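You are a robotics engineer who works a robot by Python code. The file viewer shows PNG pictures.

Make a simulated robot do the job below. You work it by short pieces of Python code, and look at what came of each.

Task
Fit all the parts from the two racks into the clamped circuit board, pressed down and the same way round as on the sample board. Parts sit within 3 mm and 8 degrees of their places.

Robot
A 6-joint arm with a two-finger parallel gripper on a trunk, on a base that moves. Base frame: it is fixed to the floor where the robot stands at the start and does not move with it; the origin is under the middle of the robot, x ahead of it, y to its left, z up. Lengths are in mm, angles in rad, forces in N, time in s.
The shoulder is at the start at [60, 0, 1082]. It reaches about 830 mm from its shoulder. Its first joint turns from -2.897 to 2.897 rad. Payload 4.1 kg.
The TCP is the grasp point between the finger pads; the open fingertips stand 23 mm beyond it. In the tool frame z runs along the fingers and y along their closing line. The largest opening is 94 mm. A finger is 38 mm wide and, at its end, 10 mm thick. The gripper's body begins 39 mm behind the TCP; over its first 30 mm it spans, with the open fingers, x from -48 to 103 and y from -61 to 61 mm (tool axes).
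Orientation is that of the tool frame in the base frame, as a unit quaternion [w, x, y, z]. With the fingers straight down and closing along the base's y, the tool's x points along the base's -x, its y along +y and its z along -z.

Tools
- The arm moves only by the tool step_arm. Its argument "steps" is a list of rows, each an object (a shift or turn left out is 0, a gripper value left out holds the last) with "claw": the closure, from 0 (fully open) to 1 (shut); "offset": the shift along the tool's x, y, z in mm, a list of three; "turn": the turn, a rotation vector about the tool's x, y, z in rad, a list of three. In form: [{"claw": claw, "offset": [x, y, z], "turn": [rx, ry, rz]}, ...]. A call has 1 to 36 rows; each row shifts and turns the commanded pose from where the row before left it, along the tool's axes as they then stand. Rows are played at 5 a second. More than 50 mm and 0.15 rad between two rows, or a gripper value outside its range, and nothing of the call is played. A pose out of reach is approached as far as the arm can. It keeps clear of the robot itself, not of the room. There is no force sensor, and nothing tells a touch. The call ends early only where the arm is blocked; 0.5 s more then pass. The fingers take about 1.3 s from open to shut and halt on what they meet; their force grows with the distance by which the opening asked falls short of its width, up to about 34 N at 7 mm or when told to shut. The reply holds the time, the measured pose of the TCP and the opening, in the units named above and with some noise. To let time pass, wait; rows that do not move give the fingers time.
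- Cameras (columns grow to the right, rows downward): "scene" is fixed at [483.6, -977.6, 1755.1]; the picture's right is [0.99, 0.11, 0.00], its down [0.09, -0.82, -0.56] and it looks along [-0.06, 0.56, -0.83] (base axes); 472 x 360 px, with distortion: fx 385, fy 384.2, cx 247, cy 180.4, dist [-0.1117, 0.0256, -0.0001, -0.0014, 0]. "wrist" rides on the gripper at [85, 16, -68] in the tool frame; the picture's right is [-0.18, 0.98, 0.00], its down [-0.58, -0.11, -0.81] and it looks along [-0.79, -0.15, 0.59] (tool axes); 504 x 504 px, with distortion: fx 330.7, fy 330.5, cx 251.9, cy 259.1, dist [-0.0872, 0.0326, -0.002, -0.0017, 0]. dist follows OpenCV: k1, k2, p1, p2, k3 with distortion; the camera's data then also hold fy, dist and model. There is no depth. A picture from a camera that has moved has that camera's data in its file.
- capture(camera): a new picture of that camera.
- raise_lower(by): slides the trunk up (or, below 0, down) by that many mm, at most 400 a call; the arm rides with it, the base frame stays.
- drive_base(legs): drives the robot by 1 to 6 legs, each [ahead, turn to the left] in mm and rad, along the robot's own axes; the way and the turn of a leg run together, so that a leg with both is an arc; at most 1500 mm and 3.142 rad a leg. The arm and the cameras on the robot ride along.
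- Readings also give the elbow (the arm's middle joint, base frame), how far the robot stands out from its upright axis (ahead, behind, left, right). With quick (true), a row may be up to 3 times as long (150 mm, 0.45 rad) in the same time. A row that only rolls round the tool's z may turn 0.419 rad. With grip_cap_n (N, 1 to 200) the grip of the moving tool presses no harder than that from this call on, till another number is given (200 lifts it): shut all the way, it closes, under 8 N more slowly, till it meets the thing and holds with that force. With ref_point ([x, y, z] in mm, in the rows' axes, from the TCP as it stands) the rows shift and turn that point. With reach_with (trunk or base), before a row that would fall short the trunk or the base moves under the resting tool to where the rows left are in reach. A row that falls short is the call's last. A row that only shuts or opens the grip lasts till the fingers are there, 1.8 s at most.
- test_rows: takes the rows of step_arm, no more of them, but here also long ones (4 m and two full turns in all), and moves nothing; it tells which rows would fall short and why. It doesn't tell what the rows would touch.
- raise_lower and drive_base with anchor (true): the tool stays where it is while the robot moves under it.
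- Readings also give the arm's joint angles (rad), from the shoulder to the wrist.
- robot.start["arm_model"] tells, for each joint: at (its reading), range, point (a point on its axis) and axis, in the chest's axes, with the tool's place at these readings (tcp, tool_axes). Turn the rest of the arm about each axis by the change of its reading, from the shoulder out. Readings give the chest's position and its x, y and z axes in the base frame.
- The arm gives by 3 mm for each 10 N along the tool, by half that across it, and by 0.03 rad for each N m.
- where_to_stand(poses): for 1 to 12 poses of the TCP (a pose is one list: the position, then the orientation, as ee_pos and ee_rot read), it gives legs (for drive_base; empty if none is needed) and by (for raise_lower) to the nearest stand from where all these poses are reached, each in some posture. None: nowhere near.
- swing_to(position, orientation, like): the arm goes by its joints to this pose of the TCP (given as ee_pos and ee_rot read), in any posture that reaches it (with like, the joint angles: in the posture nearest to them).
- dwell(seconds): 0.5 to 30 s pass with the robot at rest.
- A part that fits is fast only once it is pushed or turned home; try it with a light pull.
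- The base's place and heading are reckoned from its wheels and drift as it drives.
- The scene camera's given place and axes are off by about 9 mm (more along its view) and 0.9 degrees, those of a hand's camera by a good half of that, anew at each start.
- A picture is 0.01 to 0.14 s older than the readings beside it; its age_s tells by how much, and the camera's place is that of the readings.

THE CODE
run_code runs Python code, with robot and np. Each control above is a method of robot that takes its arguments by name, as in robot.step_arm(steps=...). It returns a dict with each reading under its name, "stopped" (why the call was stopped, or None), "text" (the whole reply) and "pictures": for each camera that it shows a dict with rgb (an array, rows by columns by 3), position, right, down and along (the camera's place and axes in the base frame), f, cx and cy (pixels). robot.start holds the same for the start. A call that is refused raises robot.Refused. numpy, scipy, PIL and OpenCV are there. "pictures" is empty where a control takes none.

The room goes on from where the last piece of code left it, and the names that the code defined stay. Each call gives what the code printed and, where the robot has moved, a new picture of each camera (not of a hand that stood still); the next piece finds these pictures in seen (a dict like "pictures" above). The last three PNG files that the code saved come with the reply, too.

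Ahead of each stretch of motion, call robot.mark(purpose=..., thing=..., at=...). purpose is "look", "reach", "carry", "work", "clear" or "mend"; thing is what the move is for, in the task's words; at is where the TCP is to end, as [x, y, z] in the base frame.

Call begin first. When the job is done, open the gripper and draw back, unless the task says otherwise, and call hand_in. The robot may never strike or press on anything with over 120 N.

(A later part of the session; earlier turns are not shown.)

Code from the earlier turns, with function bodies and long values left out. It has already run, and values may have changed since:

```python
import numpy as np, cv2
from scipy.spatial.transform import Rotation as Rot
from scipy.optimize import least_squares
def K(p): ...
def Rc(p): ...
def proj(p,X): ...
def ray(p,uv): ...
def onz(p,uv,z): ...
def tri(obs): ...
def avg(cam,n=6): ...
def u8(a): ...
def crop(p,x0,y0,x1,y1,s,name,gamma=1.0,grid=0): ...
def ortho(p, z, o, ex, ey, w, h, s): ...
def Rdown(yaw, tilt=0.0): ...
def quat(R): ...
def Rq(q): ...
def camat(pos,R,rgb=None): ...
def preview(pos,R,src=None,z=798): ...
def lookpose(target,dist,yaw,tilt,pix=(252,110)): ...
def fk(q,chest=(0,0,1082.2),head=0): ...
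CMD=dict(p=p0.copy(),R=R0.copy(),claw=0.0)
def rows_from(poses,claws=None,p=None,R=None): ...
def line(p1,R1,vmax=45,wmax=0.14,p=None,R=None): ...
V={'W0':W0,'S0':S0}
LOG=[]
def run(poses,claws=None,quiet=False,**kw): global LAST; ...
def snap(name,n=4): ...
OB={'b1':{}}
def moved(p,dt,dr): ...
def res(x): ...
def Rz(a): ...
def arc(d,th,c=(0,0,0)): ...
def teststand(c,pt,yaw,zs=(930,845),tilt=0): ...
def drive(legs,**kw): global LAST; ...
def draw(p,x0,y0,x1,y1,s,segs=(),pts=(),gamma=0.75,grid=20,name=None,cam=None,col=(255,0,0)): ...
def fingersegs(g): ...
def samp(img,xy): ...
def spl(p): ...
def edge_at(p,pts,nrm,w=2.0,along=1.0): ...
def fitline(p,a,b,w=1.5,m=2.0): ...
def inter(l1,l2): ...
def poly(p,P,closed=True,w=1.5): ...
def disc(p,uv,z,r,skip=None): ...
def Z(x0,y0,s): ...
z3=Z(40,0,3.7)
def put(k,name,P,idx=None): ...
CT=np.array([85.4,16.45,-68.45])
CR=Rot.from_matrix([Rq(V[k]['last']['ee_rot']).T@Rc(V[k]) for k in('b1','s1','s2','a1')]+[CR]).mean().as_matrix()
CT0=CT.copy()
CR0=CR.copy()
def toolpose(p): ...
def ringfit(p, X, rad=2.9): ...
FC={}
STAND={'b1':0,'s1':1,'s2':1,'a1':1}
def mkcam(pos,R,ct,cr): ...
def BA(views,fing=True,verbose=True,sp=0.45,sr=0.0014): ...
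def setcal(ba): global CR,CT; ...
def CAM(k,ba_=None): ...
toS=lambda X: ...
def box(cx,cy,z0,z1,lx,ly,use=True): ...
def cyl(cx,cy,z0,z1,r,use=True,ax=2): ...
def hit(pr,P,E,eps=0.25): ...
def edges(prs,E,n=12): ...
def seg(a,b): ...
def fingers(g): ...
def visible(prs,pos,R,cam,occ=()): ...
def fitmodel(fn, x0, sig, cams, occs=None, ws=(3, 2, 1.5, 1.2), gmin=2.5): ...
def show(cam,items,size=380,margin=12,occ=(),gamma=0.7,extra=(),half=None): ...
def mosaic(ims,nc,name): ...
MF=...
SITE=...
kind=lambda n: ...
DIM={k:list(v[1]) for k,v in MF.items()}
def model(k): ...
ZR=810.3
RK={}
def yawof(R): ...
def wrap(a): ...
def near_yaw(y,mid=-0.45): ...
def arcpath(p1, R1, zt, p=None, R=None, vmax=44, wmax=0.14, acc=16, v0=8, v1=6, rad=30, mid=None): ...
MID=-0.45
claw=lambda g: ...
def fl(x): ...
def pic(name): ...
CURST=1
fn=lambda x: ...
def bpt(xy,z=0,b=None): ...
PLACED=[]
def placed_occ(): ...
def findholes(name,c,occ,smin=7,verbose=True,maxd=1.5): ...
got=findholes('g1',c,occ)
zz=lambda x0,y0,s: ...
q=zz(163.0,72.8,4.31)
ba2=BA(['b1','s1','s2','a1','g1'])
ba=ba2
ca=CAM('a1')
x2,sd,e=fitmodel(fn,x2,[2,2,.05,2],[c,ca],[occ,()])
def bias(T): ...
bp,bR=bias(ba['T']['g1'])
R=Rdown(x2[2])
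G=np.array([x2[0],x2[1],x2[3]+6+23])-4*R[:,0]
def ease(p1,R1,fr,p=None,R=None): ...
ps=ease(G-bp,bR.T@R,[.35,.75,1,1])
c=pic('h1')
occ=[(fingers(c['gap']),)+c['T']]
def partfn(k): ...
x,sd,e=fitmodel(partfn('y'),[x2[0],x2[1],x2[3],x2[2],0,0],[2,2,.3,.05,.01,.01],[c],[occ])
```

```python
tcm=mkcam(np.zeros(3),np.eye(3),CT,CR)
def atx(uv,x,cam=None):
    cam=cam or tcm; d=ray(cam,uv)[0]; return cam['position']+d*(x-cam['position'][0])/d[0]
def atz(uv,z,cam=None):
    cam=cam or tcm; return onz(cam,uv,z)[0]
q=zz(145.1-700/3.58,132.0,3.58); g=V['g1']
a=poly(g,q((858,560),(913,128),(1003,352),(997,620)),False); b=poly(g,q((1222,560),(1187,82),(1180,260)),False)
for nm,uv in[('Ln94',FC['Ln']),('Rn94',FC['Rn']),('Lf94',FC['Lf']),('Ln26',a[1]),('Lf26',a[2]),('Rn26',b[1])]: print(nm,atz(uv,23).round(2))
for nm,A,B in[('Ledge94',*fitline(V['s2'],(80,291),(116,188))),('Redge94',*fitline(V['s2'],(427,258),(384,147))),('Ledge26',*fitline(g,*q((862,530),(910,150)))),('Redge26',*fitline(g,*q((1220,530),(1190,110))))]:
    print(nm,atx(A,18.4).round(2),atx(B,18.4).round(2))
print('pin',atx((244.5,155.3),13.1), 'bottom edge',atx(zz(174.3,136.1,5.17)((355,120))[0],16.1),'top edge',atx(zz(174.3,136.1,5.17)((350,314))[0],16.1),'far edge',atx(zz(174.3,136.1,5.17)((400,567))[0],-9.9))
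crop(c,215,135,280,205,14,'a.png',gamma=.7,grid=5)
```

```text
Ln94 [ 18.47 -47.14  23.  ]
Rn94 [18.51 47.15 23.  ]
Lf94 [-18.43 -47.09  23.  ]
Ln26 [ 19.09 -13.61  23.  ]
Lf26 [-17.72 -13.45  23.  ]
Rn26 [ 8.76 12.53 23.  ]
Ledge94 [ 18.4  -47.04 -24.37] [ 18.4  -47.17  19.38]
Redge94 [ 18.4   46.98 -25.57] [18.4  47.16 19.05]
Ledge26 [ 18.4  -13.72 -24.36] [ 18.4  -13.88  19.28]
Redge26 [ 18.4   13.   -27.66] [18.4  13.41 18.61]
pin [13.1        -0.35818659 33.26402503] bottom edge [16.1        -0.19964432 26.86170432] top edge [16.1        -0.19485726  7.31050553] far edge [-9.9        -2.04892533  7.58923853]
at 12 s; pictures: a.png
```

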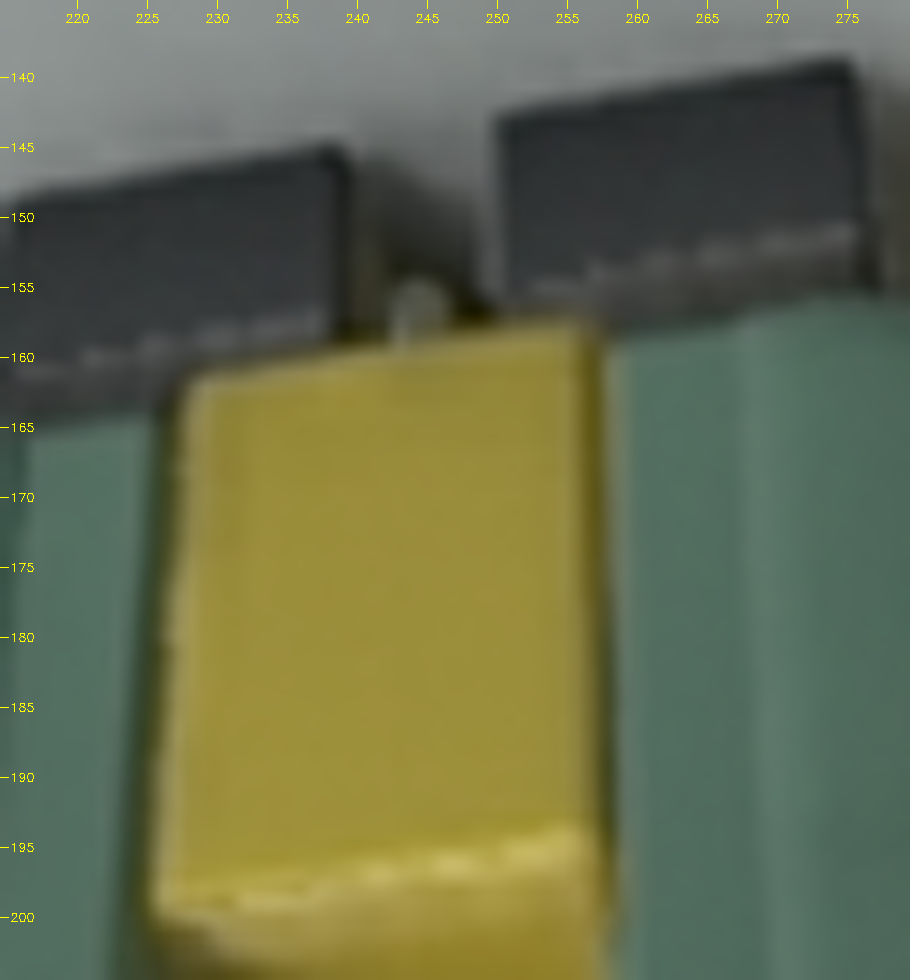

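```python
DN=np.diag([-1.,1,-1])
def inhand(x,flip): return np.array(x[:3]),Rot.from_rotvec(x[3:6]).as_matrix()@DN@Rz(np.pi*flip)
def toolcam(c): t=mkcam(np.zeros(3),np.eye(3),CT,CR); t['rgb']=c['rgb']; t['spl']=c['spl']; return t
def toolfor(site,hand,h):
    hp,hR=hand; R=ba['Rb']@hR.T; return bpt(SITE[site],h)-R@hp,R
MF['y']=(lambda d:[box(0,0,1,d[2],d[0],d[1])],[26,11,21]); DIM['y']=[26,11,20.9]
rv=Rot.from_matrix(c['T'][1].T@Rz(yawof(c['T'][1]))@DN.T).as_rotvec(); print(rv)
HX=np.array([3.1,-0.25,28.2,0,rv[1],0]); flip=0
P,R=toolfor('y2',inhand(HX,flip),15)
bp=np.array([-0.3,-1.6,1.0])
ps=arcpath(P-bp,R,893,v0=5); print(len(ps),np.array([p for p,_ in ps]).round().tolist())
robot.mark(purpose='carry',thing='yellow capacitor',at=fl(toolfor('y2',inhand(HX,flip),0)[0]))
r=run(ps)
c=pic('p1'); occ=[(fingers(c['gap']+1.5),)+c['T']]
def handfit(k,c,HX,flip,sig=(1,.6,.3,.01,.015,.01)):
    fn=lambda x:(model(k),)+inhand(x,flip); t=toolcam(c); oc=[(fingers(max(c['gap']+3.5,0)),np.zeros(3),np.eye(3))]
    x,sd,e=fitmodel(fn,HX,sig,[t],[oc]); print('hand',x.round(3),sd.round(2),e); return x,show(t,[fn(x)],600,22,oc)
HX1,im=handfit('y',c,HX,flip)
hp,hR=inhand(HX1,flip); occ.append((model('y'),c['T'][0]+c['T'][1]@hp,c['T'][1]@hR))
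got=findholes('p1',c,occ)
mosaic([im,draw(c,130,40,370,280,2.5,pts=[g[0] for g in got.values()])],2,'a.png')
```

```text
[ 0.0046331  -0.0062094  -0.00001438]
9 [[672.0, -198.0, 848.0], [672.0, -198.0, 872.0], [650.0, -209.0, 892.0], [615.0, -228.0, 893.0], [580.0, -246.0, 893.0], [551.0, -261.0, 893.0], [529.0, -272.0, 888.0], [524.0, -274.0, 873.0], [524.0, -274.0, 864.0]]
t 14.7 stop None pos [523.6, -277.4, 864.5] err [-0.3 -2.9  0.8] [ 0.0014 -0.0047  0.0024] gap 10.2 q [0.616, 0.506, 0.0, 2.234, 0.021, 0.403, 1.237] chest [219.2, -18.8, 1081.7]
p1 tool-cmd [-0.4 -2.7  1.6] [ 1.  -3.9  2.9]
hand [ 2.47  -0.463 28.504  0.001 -0.024  0.003] [0.22 0.15 0.27 0.01 0.   0.01] 0.54
20 holes, median shift [-0.92  0.03  0.  ] ['blu.1', 'fus.0', 'fus.1', 'grey.0', 'grey.1', 'grey.2', 'red.0', 'red.1', 'rel.0', 'rel.1', 'rel.2', 'tor.0', 'tor.1', 'tor.2', 'tor.3', 'var.0', 'var.1', 'y1.0', 'y1.1', 'y2.1']
at 15 s; pictures: scene, wrist, a.png
```

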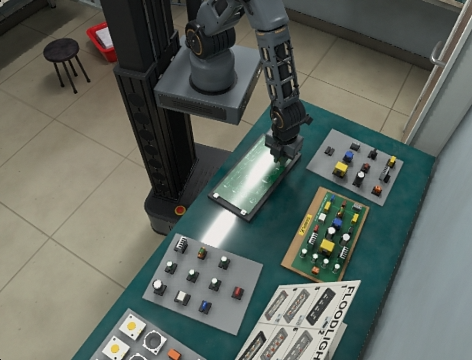

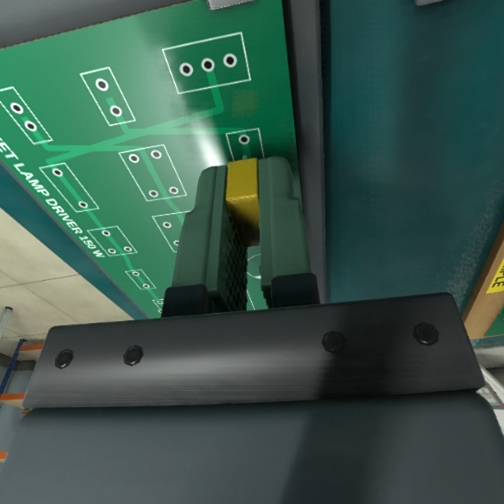

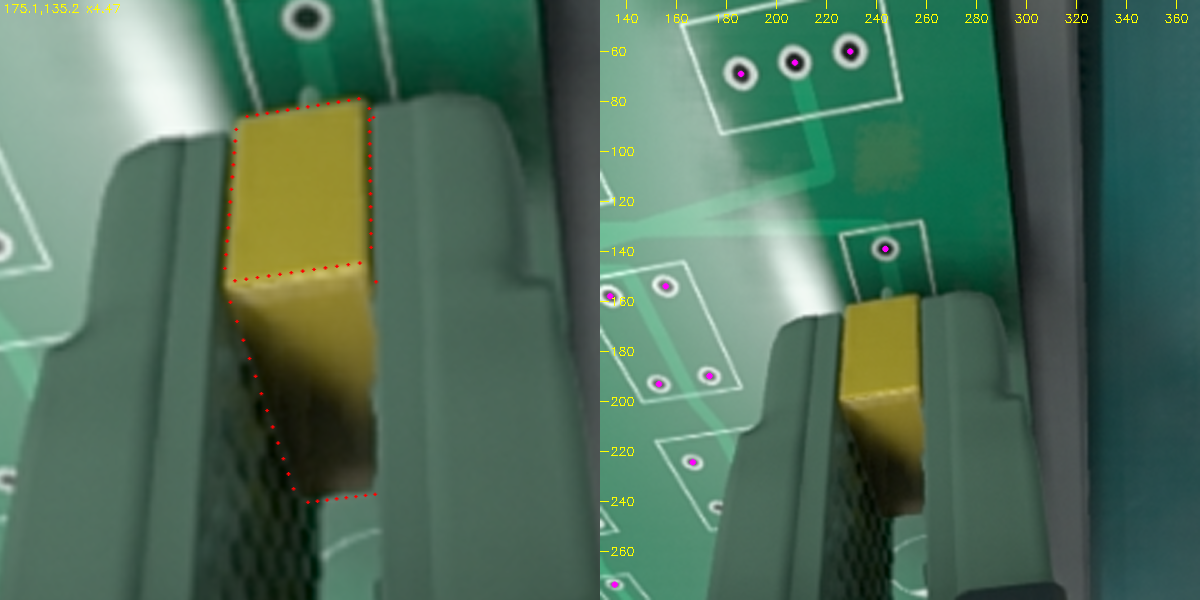

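```python
ba=BA(['b1','s1','s2','a1','g1','p1']); setcal(ba)
def pnp(name,c,sp=.6,sr=.0018):
    T=toolpose(V[name]); ns=[n for n in OB[name] if n[0]=='B' and n[1:] in ba['holes']]; X=np.array([bpt(ba['holes'][n[1:]]) for n in ns]); U=np.array([OB[name][n] for n in ns])
    def res(d):
        cm=mkcam(T[0]+d[:3],Rot.from_rotvec(d[3:]).as_matrix()@T[1],CT,CR); e=(proj(cm,X)-U).ravel()/.2 if len(ns) else np.zeros(0)
        return np.r_[d[:3]/sp,d[3:]/sr,e/np.sqrt(np.sqrt(1+(e/2)**2))]
    f=least_squares(res,np.zeros(6),x_scale=[1]*3+[.003]*3); d=f.x
    print('pnp n',len(ns),d[:3].round(2),(d[3:]*1e3).round(1),'rms px',round(float(np.sqrt(np.mean(f.fun[6:]**2))*.2),2) if len(ns) else None)
    T=(T[0]+d[:3],Rot.from_rotvec(d[3:]).as_matrix()@T[1]); c.update(mkcam(*T,CT,CR)); c['T']=T; return T
def offs(site,T,hand,PL=5.2):
    hp,hR=hand; P=T[0]+T[1]@hp; R=T[1]@hR; Rb=ba['Rb']; o=(P-bpt(SITE[site]))@Rb; rv=Rot.from_matrix(Rb.T@R).as_rotvec()
    tip=(P+R@[0,0,-PL]-bpt(SITE[site]))@Rb
    print(site,'origin off',o.round(2),'tips off',tip.round(2),'rot mrad',(rv*1e3).round(1)); return o,rv
T=pnp('p1',c)
HX2,im=handfit('y',c,HX,flip,(1,.6,.15,.005,.003,.005))
offs('y2',T,inhand(HX2,flip)); tcm=mkcam(np.zeros(3),np.eye(3),CT,CR)
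print(atx((244.3,155.5),HX2[0]+10))
print(bias(T)[0],Rot.from_matrix(bias(T)[1]).as_rotvec())
Hs={}
for n,v in ba['holes'].items(): Hs.setdefault(n.split('.')[0],[]).append(v)
print({k:(np.mean(v,0)-SITE[k]).round(2) for k,v in Hs.items()})
```

```text
cost 19.5 n 362 247
he [ 3.4887  0.9179 -3.2516  0.0024 -0.0045  0.0062] sd [0.5426 0.2925 0.682  0.0013 0.0014 0.0017]
fg [ 18.4077  23.0482 -28.1068  47.0501] sd [0.2566 0.2979 0.6458 0.281 ]
board [ 453.36   -318.5277  822.504    -2.0585    0.0001   -0.0001] sd [0.6657 0.6587 0.7791 0.0023 0.0009 0.0009]
samp [ 678.7899 -495.2432  808.0562   -1.9299] sd [0.4354 0.5781 0.8121 0.0021]
size [263.9579 124.2207] sd [0.6536 0.3475]
st0 [-2.1013 -0.5439  0.3091 -0.0001 -0.0001 -0.0004] sd [1.012  0.7558 0.4683 0.001  0.001  0.002 ]
b1 [-0.01 -0.    0.17] [-0.2 -0.2 -0. ] rms 0.06 {}
s1 [-0.21  0.05 -0.26] [ 0.7  0.5 -0.1] rms 0.16 {}
s2 [0.28 0.18 0.23] [ 0.1 -0.3 -0.1] rms 0.08 {}
a1 [-0.15 -0.14  0.25] [-0.4  0.5 -0.1] rms 0.28 {'Bpcb.1': array([0.1, 0.9])}
g1 [ 0.17  0.05 -0.1 ] [ 0.4  0.6 -0.2] rms 0.11 {}
p1 [-0.08 -0.13 -0.29] [-0.3 -0.1  0.2] rms 0.05 {}
{'Ln': array([0.2, 0.1]), 'Lf': array([ 0.1, -0.3]), 'Rn': array([-0.4,  0.3]), 'Rf': array([0.1, 0.4]), 'Lu': array([-1.4, -0.5]), 'Ru': array([ 0.5, -0.3])}
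pnp n 20 [-0.08 -0.13 -0.3 ] [-0.3 -0.1  0.2] rms px 0.03
hand [ 2.82  -0.296 28.245  0.001 -0.006  0.   ] [0.13 0.1  0.15 0.   0.   0.  ] 0.6
y2 origin off [ 1.5   0.44 14.19] tips off [1.48 0.46 8.99] rot mrad [2.5 2.7 6.9]
[12.82008047 -0.44406685 33.53812982]
[-0.49535737 -2.81262887  1.25994637] [ 0.0007011  -0.00401518  0.00312453]
{'C1': array([-0.09,  0.06]), 'C2': array([-0.05,  0.04]), 'blu': array([-0.01,  0.01]), 'br': array([ 0.07, -0.04]), 'c1': array([-0.36,  0.16]), 'c2': array([-0.28,  0.11]), 'c3': array([-0.26,  0.07]), 'c4': array([-0.13,  0.03]), 'fus': array([0.31, 0.02]), 'grey': array([-0.21,  0.15]), 'hs1': array([-0.25, -5.3 ]), 'hs2': array([-0.11, -5.43]), 'org': array([-0.23,  0.06]), 'red': array([-0.11,  0.11]), 'rel': array([2.47, 0.08]), 'tor': array([ 0.12, -0.02]), 'tr': array([-0.17,  0.08]), 'var': array([0.37, 0.09]), 'y1': array([0.1 , 0.11]), 'y2': array([0.22, 0.03])}
at 15 s; pictures: none, as the robot has not moved
```

```python
def update_sites():
    Hs={}
    for n,v in ba['holes'].items(): Hs.setdefault(n.split('.')[0],{})[int(n[-1])]=v
    for k,v in Hs.items():
        m=np.mean(list(v.values()),0)
        if k=='rel': m=(v[2]+(v[0]+v[1])/2)/2
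        if k[:2]=='hs': m=(v[0]+v[2])/2+[0,HSO]
        SITE[k]=tuple(m)
HSO=4.3
update_sites()
def correct(site,T,hand,h):
    P,R=toolfor(site,hand,h); return CMD['p']+P-T[0], R@T[1].T@CMD['R']
hand=inhand(HX2,flip)
P,R=correct('y2',T,hand,7.5)
r=run(ease(P,R,[.5,1]))
c=pic('p2'); occ=[(fingers(c['gap']+1.5),)+c['T'],(model('y'),c['T'][0]+c['T'][1]@hand[0],c['T'][1]@hand[1])]
got=findholes('p2',c,occ,verbose=False); T=pnp('p2',c); offs('y2',T,hand); print(bias(T)[0])
draw(c,200,120,290,210,8,name='a.png',grid=10)
```

```text
t 15.5 stop None pos [524.1, -276.1, 858.4] err [-0.1 -3.   1.4] [-0.0001 -0.0075 -0.0007] gap 10.2 q [0.609, 0.524, 0.0, 2.236, 0.021, 0.382, 1.251] chest [219.4, -18.8, 1081.7]
p2 tool-cmd [-0.2 -3.   1.4] [ 0.8 -6.4  0.2]
pnp n 20 [ 0.21  1.46 -0.03] [1.1 0.1 0.7] rms px 0.06
y2 origin off [-1.41 -0.13  7.63] tips off [-1.42 -0.13  2.43] rot mrad [ 1.5  2.1 -2.3]
[-0.02387693 -1.53272164  1.37954289]
at 15 s; pictures: scene, wrist, a.png
```

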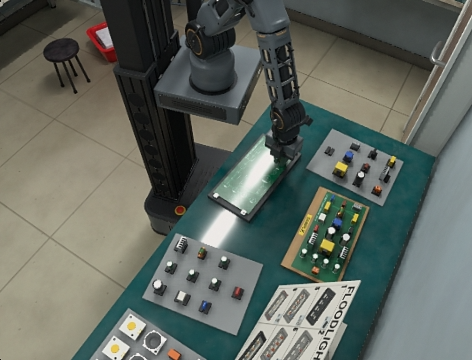

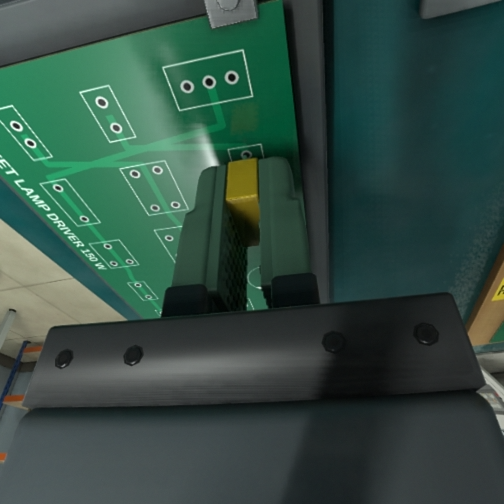

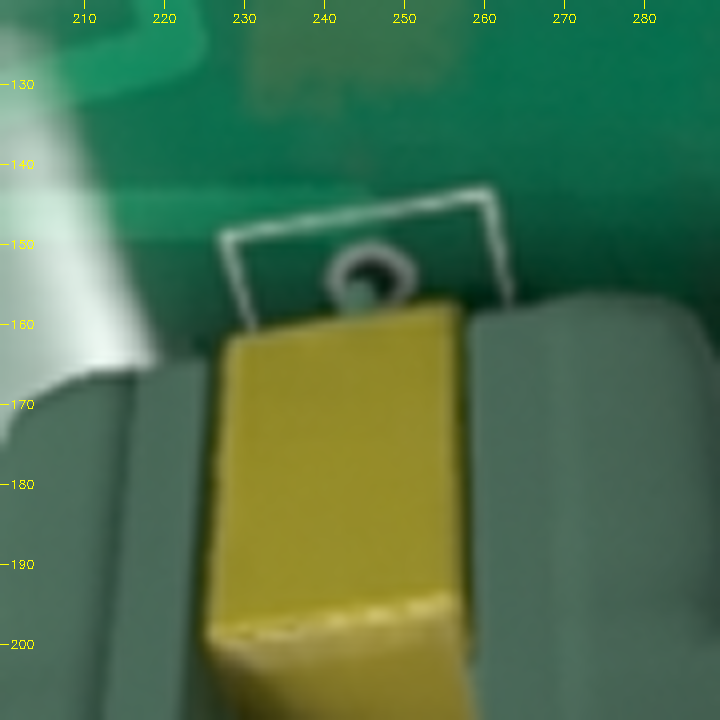

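```python
def look(name,site,k,hand):
    global c,T,occ
    c=pic(name); occ=[(fingers(c['gap']+1.5),)+c['T'],(model(k),c['T'][0]+c['T'][1]@hand[0],c['T'][1]@hand[1])]+placed_occ()
    got=findholes(name,c,occ,verbose=False); T=pnp(name,c); o=offs(site,T,hand); b=bias(T); print('bias',b[0].round(2),(Rot.from_matrix(b[1]).as_rotvec()*1e3).round(1)); V[name]['Tv']=T; return o
P=CMD['p']+ba['Rb']@[0.75,0.1,-2.0]
r=run(ease(P,CMD['R'],[.45,1]))
look('p3','y2','y',hand)
draw(c,200,120,290,210,8,name='a.png',grid=10)
```

```text
t 16.1 stop None pos [523.9, -275.8, 856.5] err [-0.1 -2.   1.5] [-0.0001 -0.0075 -0.0007] gap 10.2 q [0.611, 0.531, 0.0, 2.232, 0.023, 0.379, 1.25] chest [219.3, -18.8, 1081.6]
p3 tool-cmd [ 0.  -1.5  1.3] [ 1.6 -7.3  0.6]
pnp n 19 [-0.18 -0.34  0.45] [0.3 0.2 0.3] rms px 0.05
y2 origin off [-0.36 -0.    6.01] tips off [-0.38  0.01  0.81] rot mrad [ 2.2  2.5 -2.1]
bias [-0.16 -1.81  1.76] [ 1.9 -7.1  1. ]
at 16 s; pictures: scene, wrist, a.png
```

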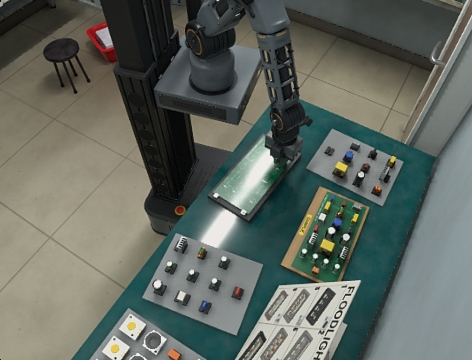

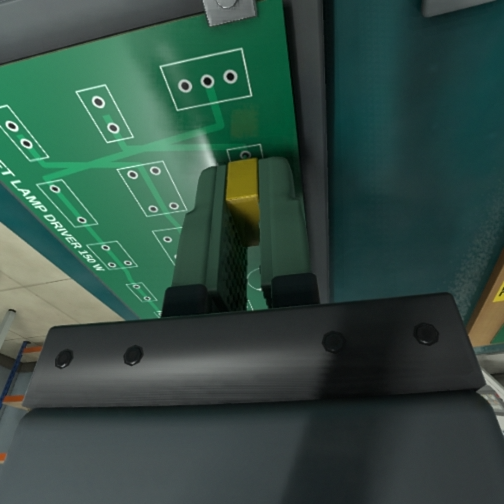

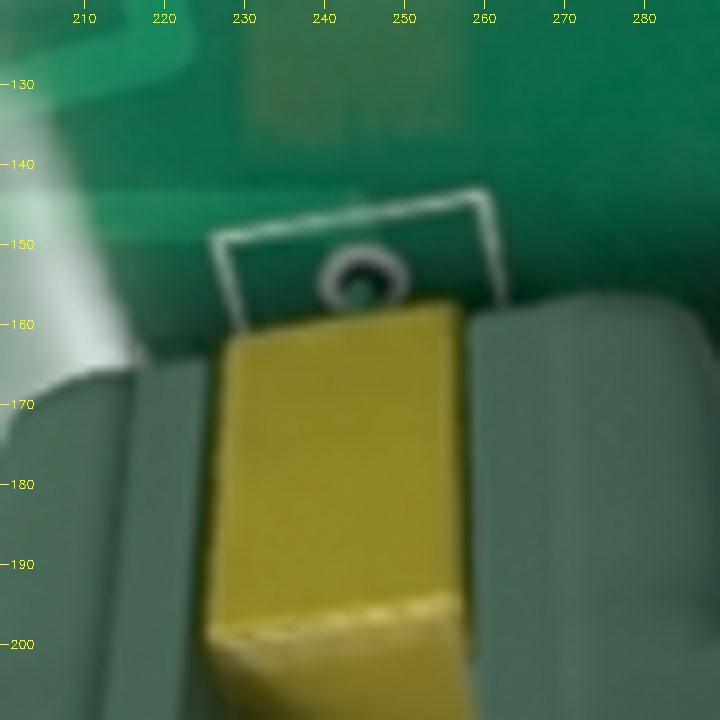

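```python
P=CMD['p']+ba['Rb']@[0.15,0,-6.5]
r=run(ease(P,CMD['R'],[.25,.6,1]))
look('p4','y2','y',hand)
HX3,im=handfit('y',c,HX2,flip,(1,.6,1,.005,.01,.005))
draw(c,200,120,290,210,8,name='a.png',grid=10)
```

```text
t 16.9 stop None pos [524.5, -276.8, 854.8] err [ 0.6 -2.8  6.3] [-0.0008 -0.0102  0.002 ] gap 10.2 q [0.613, 0.538, 0.0, 2.231, 0.024, 0.372, 1.246] chest [218.8, -18.4, 1081.9]
p4 tool-cmd [ 0.6 -2.   6.9] [ 0.8 -9.4  2.5]
pnp n 17 [-0.66  0.4  -0.52] [-0.2  0.4 -0.4] rms px 0.05
y2 origin off [-0.42  0.03  4.16] tips off [-0.43  0.06 -1.04] rot mrad [ 4.4  2.2 -1. ]
bias [-0.08 -1.62  6.41] [ 0.6 -9.   2.1]
hand [ 1.691 -0.682 29.577  0.002 -0.017 -0.001] [0.24 0.11 0.27 0.   0.   0.  ] 0.56
at 17 s; pictures: scene, wrist, a.png
```

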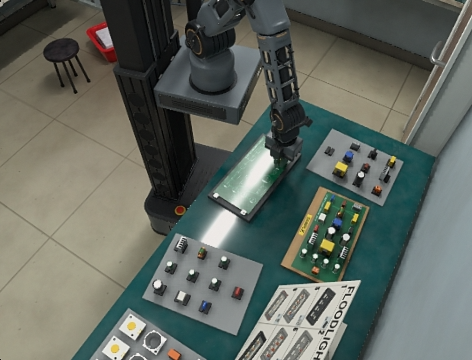

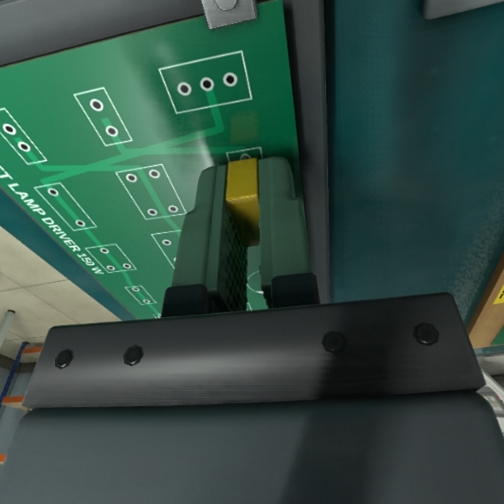

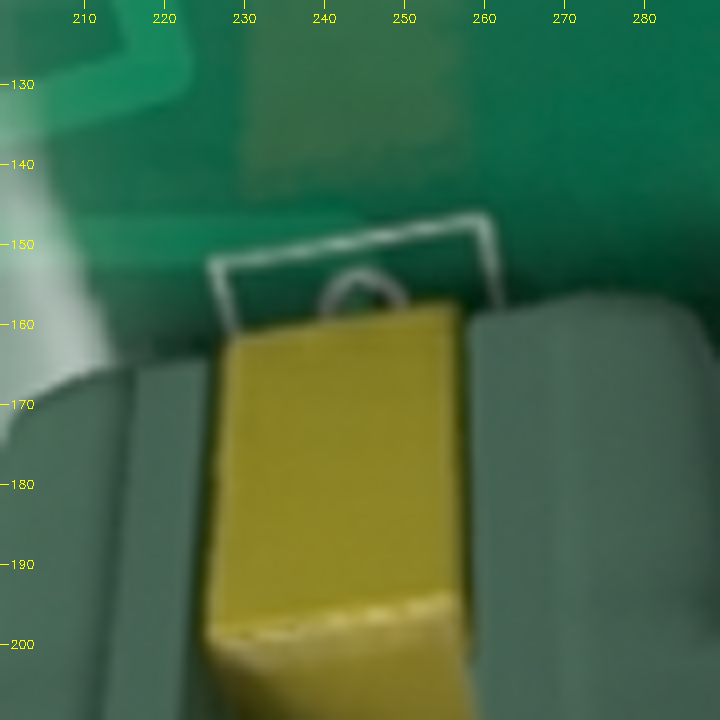

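```python
robot.mark(purpose='work',thing='yellow capacitor',at=fl(toolfor('y2',hand,0)[0]))
P=CMD['p']+ba['Rb']@[0,0,-4]
r=run(ease(P,CMD['R'],[.5,1]))
look('p5','y2','y',hand)
draw(c,200,120,290,260,7,name='a.png',grid=10)
```

```text
t 17.5 stop None pos [524.5, -276.8, 854.6] err [ 0.6 -2.8 10.1] [ 0.0009 -0.0092  0.002 ] gap 10.2 q [0.613, 0.539, 0.0, 2.229, 0.028, 0.372, 1.241] chest [217.8, -18.6, 1082.9]
p5 tool-cmd [ 0.5 -2.  10.7] [ 1.6 -9.7  2.6]
pnp n 17 [-0.61  0.32 -0.55] [-0.5 -0.4 -0.2] rms px 0.04
y2 origin off [-0.38  0.04  3.95] tips off [-0.4   0.07 -1.25] rot mrad [ 5.1  3.2 -0.7]
bias [-0.12 -1.67 10.2 ] [  1.1 -10.1   2.4]
at 18 s; pictures: scene, wrist, a.png
```

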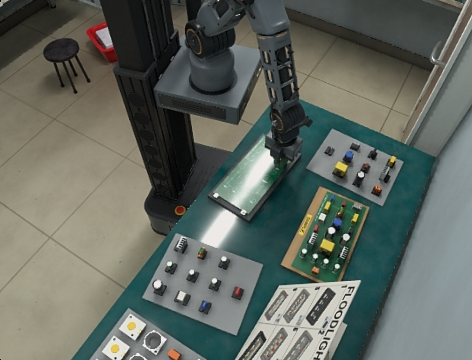

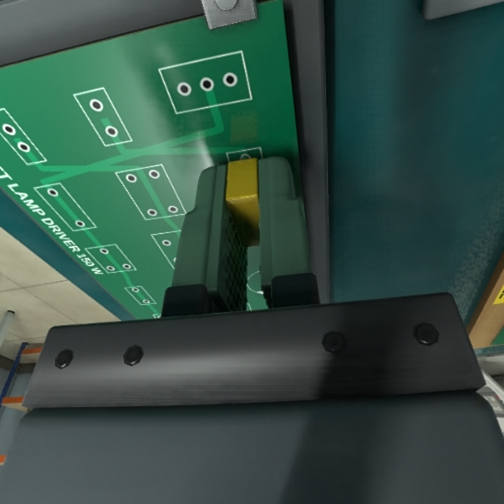

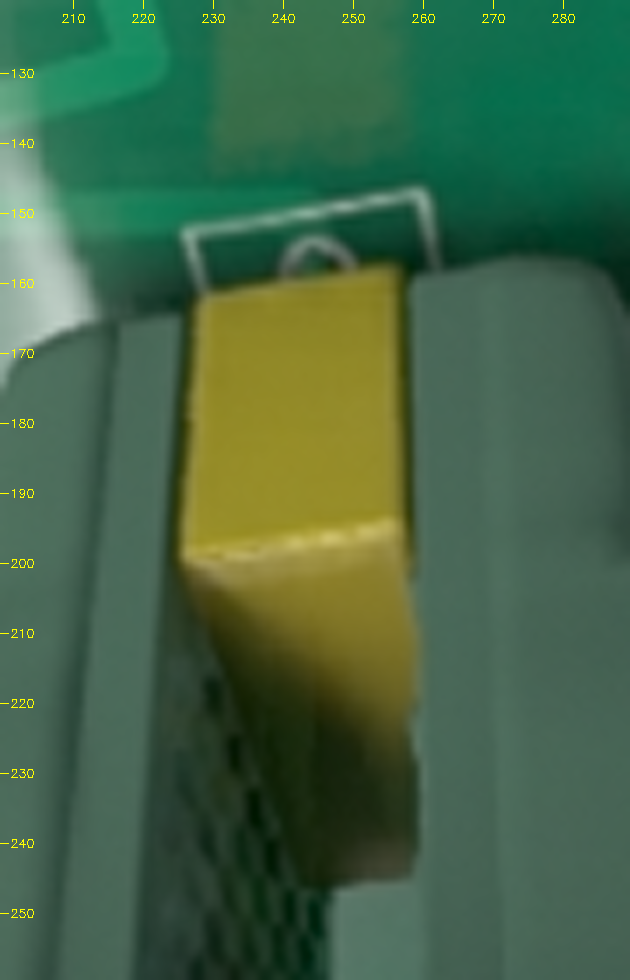

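```python
print(proj(c,bpt(ba['holes']['y2.1'])))
Rb=ba['Rb']; p_=CMD['p'].copy(); R=CMD['R']
robot.mark(purpose='mend',thing='yellow capacitor',at=fl(toolfor('y2',hand,0)[0]))
r=run([(p_+Rb@np.array(d),R) for d in [(0,0,5),(0,0,8.8),(0.5,0,8.8),(1.0,0,8.5),(1.0,0,6),(1.0,0,3.5)]])
look('p6','y2','y',hand)
draw(c,200,120,290,260,7,name='a.png',grid=10)
```

```text
[[244.84580945 158.32616316]]
t 19.0 stop None pos [522.6, -276.8, 850.5] err [-0.8 -1.9  2.5] [ 0.0026 -0.0082  0.002 ] gap 10.2 q [0.616, 0.546, 0.0, 2.229, 0.024, 0.367, 1.241] chest [220.1, -19.7, 1081.8]
p6 tool-cmd [-0.6 -2.   4. ] [ 2.1 -8.2  1.9]
pnp n 17 [0.36 0.13 0.17] [ 0.1 -0.  -0.1] rms px 0.05
y2 origin off [0.85 0.01 1.39] tips off [ 0.84  0.03 -3.81] rot mrad [ 3.   3.2 -1.4]
bias [-0.21 -1.89  4.14] [ 2.1 -8.2  1.8]
at 19 s; pictures: scene, wrist, a.png
```

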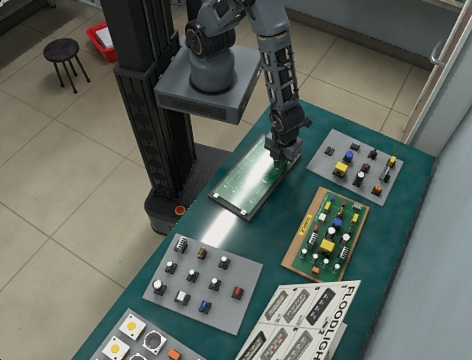

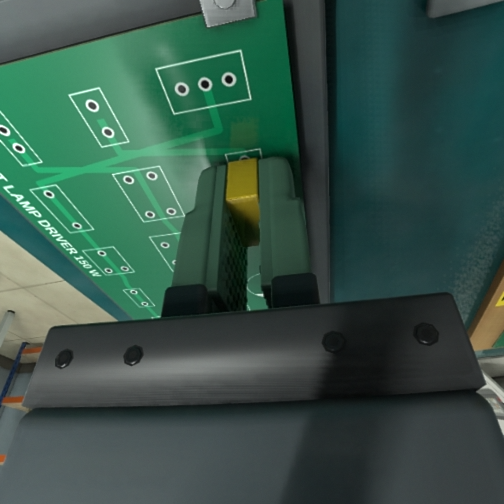

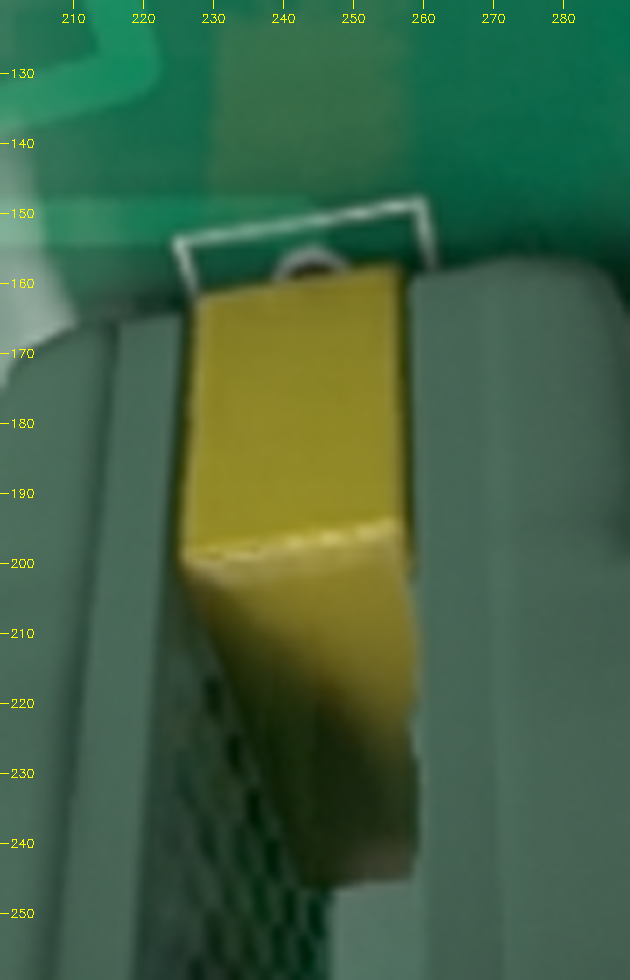

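```python
robot.mark(purpose='work',thing='yellow capacitor',at=fl(toolfor('y2',hand,0)[0]))
P=CMD['p']+ba['Rb']@[0,0,-6]
r=run(ease(P,CMD['R'],[.5,1]))
look('p7','y2','y',hand)
draw(c,200,120,290,260,7,name='a.png',grid=10)
```

```text
t 19.8 stop None pos [524.1, -276.0, 848.0] err [ 0.7 -1.1  6. ] [-0.0001 -0.0075  0.002 ] gap 10.2 q [0.614, 0.557, 0.0, 2.227, 0.023, 0.358, 1.244] chest [219.9, -19.5, 1081.8]
p7 tool-cmd [-0.5 -1.3  7.1] [ 0.8 -7.   1.5]
pnp n 17 [ 0.28 -0.56 -0.24] [-0.5 -0.7  0.2] rms px 0.05
y2 origin off [ 0.83  0.01 -1.86] tips off [ 0.83  0.03 -7.06] rot mrad [ 3.5  1.4 -1.5]
bias [-0.19 -1.81  6.9 ] [ 0.3 -7.8  1.6]
at 20 s; pictures: scene, wrist, a.png
```

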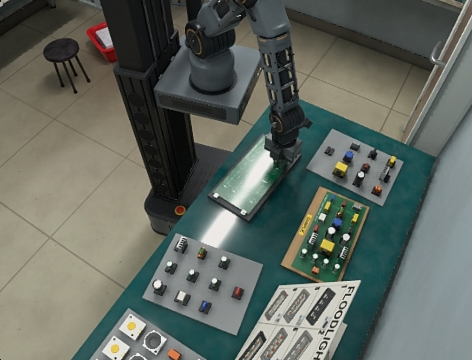

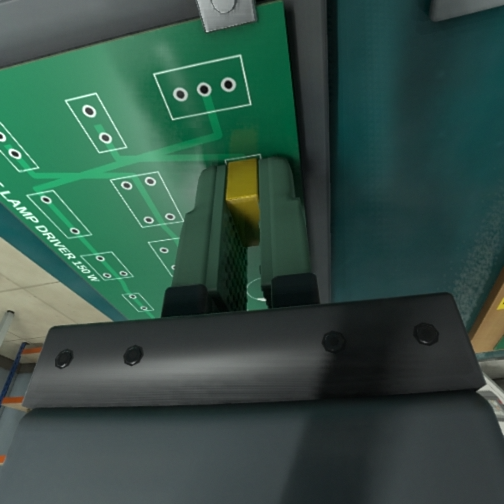

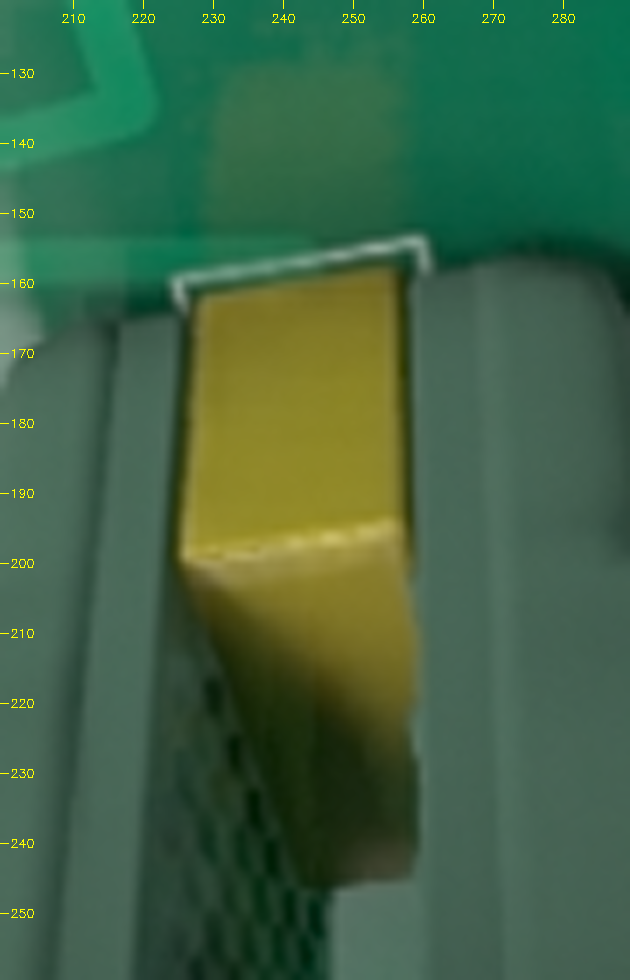

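```python
def bcam(c):
    d=dict(c); d['position']=(c['position']-ba['board'][:3])@ba['Rb']; M=ba['Rb'].T@Rc(c); d['right'],d['down'],d['along']=M.T; return d
def yedges(c):
    cb=bcam(c); X=SITE['y2'][0]
    for nm,a,b,dx in[('bot',(230,161),(255,158),-13),('top',(228,197.5),(255,194),-13),('far',(246,246),(257,244.5),13)]:
        A,B=fitline(c,a,b); print(nm,(atx((A+B)/2,X+dx,cb)-[X,SITE['y2'][1],0]).round(2),end=' ')
    print()
yedges(c)
p_=CMD['p'].copy(); R=CMD['R']
r=run([(p_+Rb@np.array(d),R) for d in [(0,0,-3),(0,0,-3),(0,0,2),(0,0,6.8)]])
look('p8','y2','y',hand); yedges(c)
```

```text
bot [-13.     0.09  -0.13] top [-13.     0.12  19.34] far [13.   -1.69 19.28] 
t 21.0 stop None pos [524.2, -276.0, 848.2] err [ 0.8 -1.1 -0.6] [ 0.0016 -0.0064  0.0003] gap 10.2 q [0.614, 0.553, 0.0, 2.229, 0.021, 0.361, 1.246] chest [220.5, -20.0, 1081.3]
p8 tool-cmd [-0.4 -1.2  0.5] [ 2.2 -5.4  0.6]
pnp n 17 [ 0.29 -0.61 -0.26] [-0.9 -0.3  1.2] rms px 0.05
y2 origin off [ 0.83  0.02 -1.72] tips off [ 0.82  0.03 -6.92] rot mrad [ 1.2  1.4 -1.4]
bias [-0.11 -1.84  0.23] [ 1.3 -5.8  1.7]
bot [-13.     0.11  -0.01] top [-13.     0.17  19.46] far [13.   -1.63 19.41]
at 21 s; pictures: scene, wrist
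```

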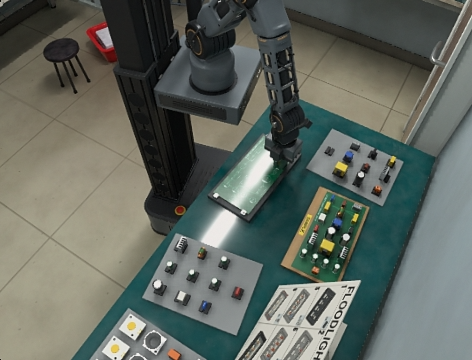

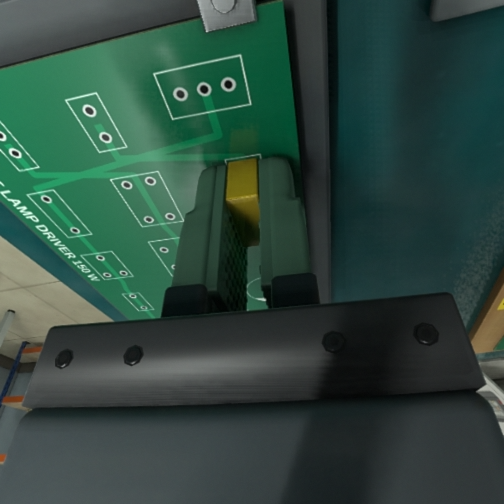

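```python
PLACED.append('y2')
V['p1']['Tv']=ba['T']['p1']; V['p2']['Tv']=None
CH=np.array([219.8,-18.4,1081.7]); 
print([ (L['r']['chest position'],round(np.arctan2(L['r']['chest axes'][0][1],L['r']['chest axes'][0][0]),4)) for L in LOG[1:]])
for k in['s1','s2','a1','g1','p1','p2','p3','p4','p5','p6','p7','p8']:
    p=V[k]; L=p['last']
    if k in ba['T']: Tv=ba['T'][k]
    elif p.get('Tv') is None: Tv=pnp(k,dict(p))
    else: Tv=p['Tv']
    A=np.array(L['chest axes']); pf,Rf=fk(L['joint angles'],L['chest position'],np.arctan2(A[0,1],A[0,0]))
    Rcam=Rc(p)@CR0.T; rv=lambda R:(Rot.from_matrix(R@Tv[1].T).as_rotvec()*1e3).round(1)
    print(k,'ee',(np.array(L['ee_pos'])-Tv[0]).round(1),rv(Rq(L['ee_rot'])),'cam',(p['position']-Tv[1]@CT0-Tv[0]).round(1),rv(Rcam),'fk',(pf-Tv[0]).round(1),rv(Rf),'cmd',(p['cmd'][0]-Tv[0]).round(1),rv(p['cmd'][1]))
print({n:X.round(1) for n,X in ba['P'].items() if n[0]=='A'}); print(toolpose(V['h1'])[0],V['h1']['cmd'][0])
```

```text
[([220.1, -17.5, 1081.7], np.float64(-0.18)), ([220.1, -17.8, 1081.7], np.float64(-0.1799)), ([220.1, -17.6, 1081.7], np.float64(-0.18)), ([219.3, -18.7, 1081.7], np.float64(-0.18)), ([219.2, -18.8, 1081.7], np.float64(-0.18)), ([219.4, -18.8, 1081.7], np.float64(-0.18)), ([219.3, -18.8, 1081.6], np.float64(-0.18)), ([218.8, -18.4, 1081.9], np.float64(-0.18)), ([217.8, -18.6, 1082.9], np.float64(-0.18)), ([220.1, -19.7, 1081.8], np.float64(-0.1801)), ([219.9, -19.5, 1081.8], np.float64(-0.1801)), ([220.5, -20.0, 1081.3], np.float64(-0.18))]
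s1 ee [-0.3  0.2  0.5] [-1.   0.2  1.6] cam [ 0.6 -0.2 -0.1] [-0.4 -1.2 -1.4] fk [ 0.6  1.3 -1.3] [-0.  -1.1 -1.3] cmd [ 1.2  2.2 -2.2] [-1.2  2.2 -0.4]
s2 ee [-0.7 -0.5 -0.4] [-1.3  0.5  0.1] cam [ 0.1  0.2 -0.1] [1.2 0.1 0.1] fk [ 0.5  1.1 -0.6] [-0.5 -0.2 -3. ] cmd [-0.2  1.7 -0.7] [-6.1 -2.2 -1.1]
a1 ee [ 0.1  0.  -0.3] [ 1.4 -0.8 -0.1] cam [ 0.2  0.2 -0.2] [-0.6 -0.3  0.4] fk [ 0.   0.8 -1.2] [-0.7  0.2 -0.7] cmd [-0.6  0.8 -2.6] [ 1.2  6.4 -2.7]
g1 ee [-0.5 -0.2 -0.6] [-0.4 -0.9  0.5] cam [0.1 0.1 0.8] [-0.5 -0.3 -0.2] fk [ 0.6  1.6 -0.5] [-0.9  0.3 -0.4] cmd [ 0.4  2.8 -1.6] [-2.1 -1.9 -3.7]
p1 ee [ 0.2 -0.1 -0.4] [ 0.7 -0.7 -0.8] cam [-0.   0.3  1. ] [-0.1  1.   0.3] fk [-0.9  0.2 -0.5] [ 0.7  1.9 -1. ] cmd [ 0.5  2.8 -1.3] [-0.7  4.  -3.1]
pnp n 20 [ 0.21  1.46 -0.03] [1.1 0.1 0.7] rms px 0.06
p2 ee [-0.1 -1.4  0. ] [-2.  -1.1 -1.6] cam [-0.3 -1.4 -0. ] [-0.2  1.   0.2] fk [-0.6  0.  -0.6] [-0.1  0.4  1. ] cmd [ 0.   1.5 -1.4] [-1.8  6.3 -0.9]
p3 ee [ 0.1 -0.2 -0.3] [-2.  -0.3 -1.7] cam [ 0.3  0.8 -0.7] [1.4 0.  1.1] fk [-0.1  0.  -0.8] [ 0.3  0.7 -2. ] cmd [ 0.2  1.8 -1.8] [-1.9  7.1 -1. ]
p4 ee [ 0.7 -1.2 -0.1] [-1.4 -1.3 -0.2] cam [0.6 0.4 1.2] [1.8 0.4 0.9] fk [-1.  -0.2 -1. ] [ 1.   1.6 -2.2] cmd [ 0.1  1.6 -6.4] [-0.6  9.  -2.1]
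p5 ee [ 0.7 -1.2 -0.1] [-0.2  0.9 -0.4] cam [0.5 0.5 1.2] [ 1.2 -0.1  0.9] fk [-1.3 -0.7  0.2] [ 0.7  1.  -1.2] cmd [  0.1   1.7 -10.2] [-1.1 10.1 -2.4]
p6 ee [-0.6 -0.1 -1.6] [0.5 0.  0.2] cam [-0.1 -0.2  1.3] [-0.6 -0.   0. ] fk [ 0.1 -1.1 -0.8] [0.1 1.6 0. ] cmd [ 0.2  1.9 -4.1] [-2.1  8.2 -1.8]
p7 ee [ 0.9  0.7 -0.9] [-0.4  0.3  0.4] cam [-1.4  0.4  1.4] [ 1.5  1.2 -0.7] fk [ 0.3 -0.6 -1. ] [1.6 1.6 0. ] cmd [ 0.2  1.8 -6.9] [-0.3  7.8 -1.6]
p8 ee [ 0.9  0.7 -0.8] [ 0.3 -0.7 -1.4] cam [-1.4  0.4  1.4] [ 1.5  1.4 -0.9] fk [ 0.4 -0.7 -0.6] [ 0.8  0.8 -0.1] cmd [ 0.1  1.8 -0.2] [-1.3  5.8 -1.7]
{'AC': array([ 760.5, -305.7,  848.2]), 'Ay1.0': array([ 674.9, -183.1,  830.5]), 'Ay1.1': array([ 684.7, -187.4,  830.9]), 'Ay1.2': array([ 672.9, -211.3,  830.1]), 'Ay1.3': array([ 664.2, -206.2,  831.1])}
[ 671.93300172 -198.89152365  837.42278061] [ 672.33117762 -197.90991003  836.59929945]
at 21 s; pictures: none, as the robot has not moved
```

```python
ZR=811.3; PL=6.0
sm=ba['samp']; Rs_=Rz(sm[3])
MF['y']=(lambda d:[box(0,0,0,d[2],d[0],d[1])],[26,11,19.6]); DIM['y']=[26,11,19.6]
for k in('fus','grey','org','rel','red','hs'): MF[k]=(lambda d:[box(0,0,0,d[2],d[0],d[1])],MF[k][1])
trf=lambda d:[box(0,0,0,d[0],d[1],d[2]),box(0,0,d[0],d[3],d[4],d[5],'nobot'),box(0,0,d[0]+1,d[6],d[7],d[8],False)]
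MF['blu']=(trf,None); MF['tr']=(trf,None); DIM['blu']=[3,28,26,25,28,8.7,26,19,23]; DIM['tr']=[3,40,36,31,40,12.3,33,27,32]
vs=['a1','g1','s1']; cs=[CAM(v) for v in vs]; gs=[94,26,94]; ims=[]
for n in['blu','tr','C','org','grey','fus','br','y2','hs']:
    k=kind(n); occs=[[(fingers(g),)+ba['T'][v]]+[(model(kind(m)),np.r_[RK[m][:2],ZR],Rz(RK[m][2])) for m in RK if m!=n] for v,g in zip(vs,gs)]
    fn=lambda x:(MF[k][0](x[3:]),np.array([x[0],x[1],ZR]),Rz(x[2]))
    d0=np.array(DIM[k],float); sg=np.full(len(d0),1.2 if k in('blu','tr') else .4)
    if k in('org','grey','fus','hs','br'): d0[2]-=0.8
    if k=='C': d0[1]-=0.6
    x,sd,e=fitmodel(fn,np.r_[RK[n][:3],d0],np.r_[2,2,.03,sg],cs,occs); print(n,x[:3].round(3),x[3:].round(1),sd.round(1),e); RK[n]=x[:3]; DIM[k]=list(x[3:]) if k!='y' else DIM[k]
    ims+=[show(cs[i],[fn(x)],300,8,occs[i]) for i in range(3) if visible(*fn(x),cs[i],occs[i])[2].sum()>20]
mosaic(ims,5,'a.png')
```

```text
blu [ 731.055 -222.437   -2.   ] [ 2.9 27.3 25.7 25.2 27.1 10.  26.  19.  23. ] [0.1 0.1 0.  0.2 0.2 0.1 0.2 0.2 0.2 1.2 1.2 1.2] 0.43
tr [ 704.965 -278.997   -1.994] [ 2.1 36.5 34.2 31.4 39.4 11.9 33.  27.  32. ] [0.1 0.1 0.  0.2 0.2 0.1 0.1 0.2 0.2 1.2 1.2 1.2] 0.47
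C [ 760.31  -305.889    1.112] [12.3 36.6  9.1] [0.1 0.1 0.  0.1 0.1 0.1] 0.5
org [ 816.165 -334.014   -2.02 ] [13.4 15.8 16.5] [0.1 0.2 0.  0.3 0.1 0.2] 0.46
grey [ 757.559 -167.406   -1.988] [12.3 22.9 16.9] [0.1 0.1 0.  0.1 0.1 0.3] 0.46
fus [ 787.147 -250.287   -2.036] [17.3  8.8 12.8] [0.1 0.2 0.  0.2 0.1 0.3] 0.38
br [ 813.333 -194.689    1.108] [24.1  7.8 18.   5.5] [0.1 0.2 0.  0.2 0.1 0.4 0.2] 0.32
y2 [ 869.8   -220.986   -2.008] [25.8 10.8 19.6] [0.  0.1 0.  0.1 0.1 0.2] 0.28
hs [ 839.067 -272.703    1.145] [31.9 13.1 35. ] [0.1 0.1 0.  0.2 0.1 0.2] 0.56
at 21 s; pictures: a.png
```

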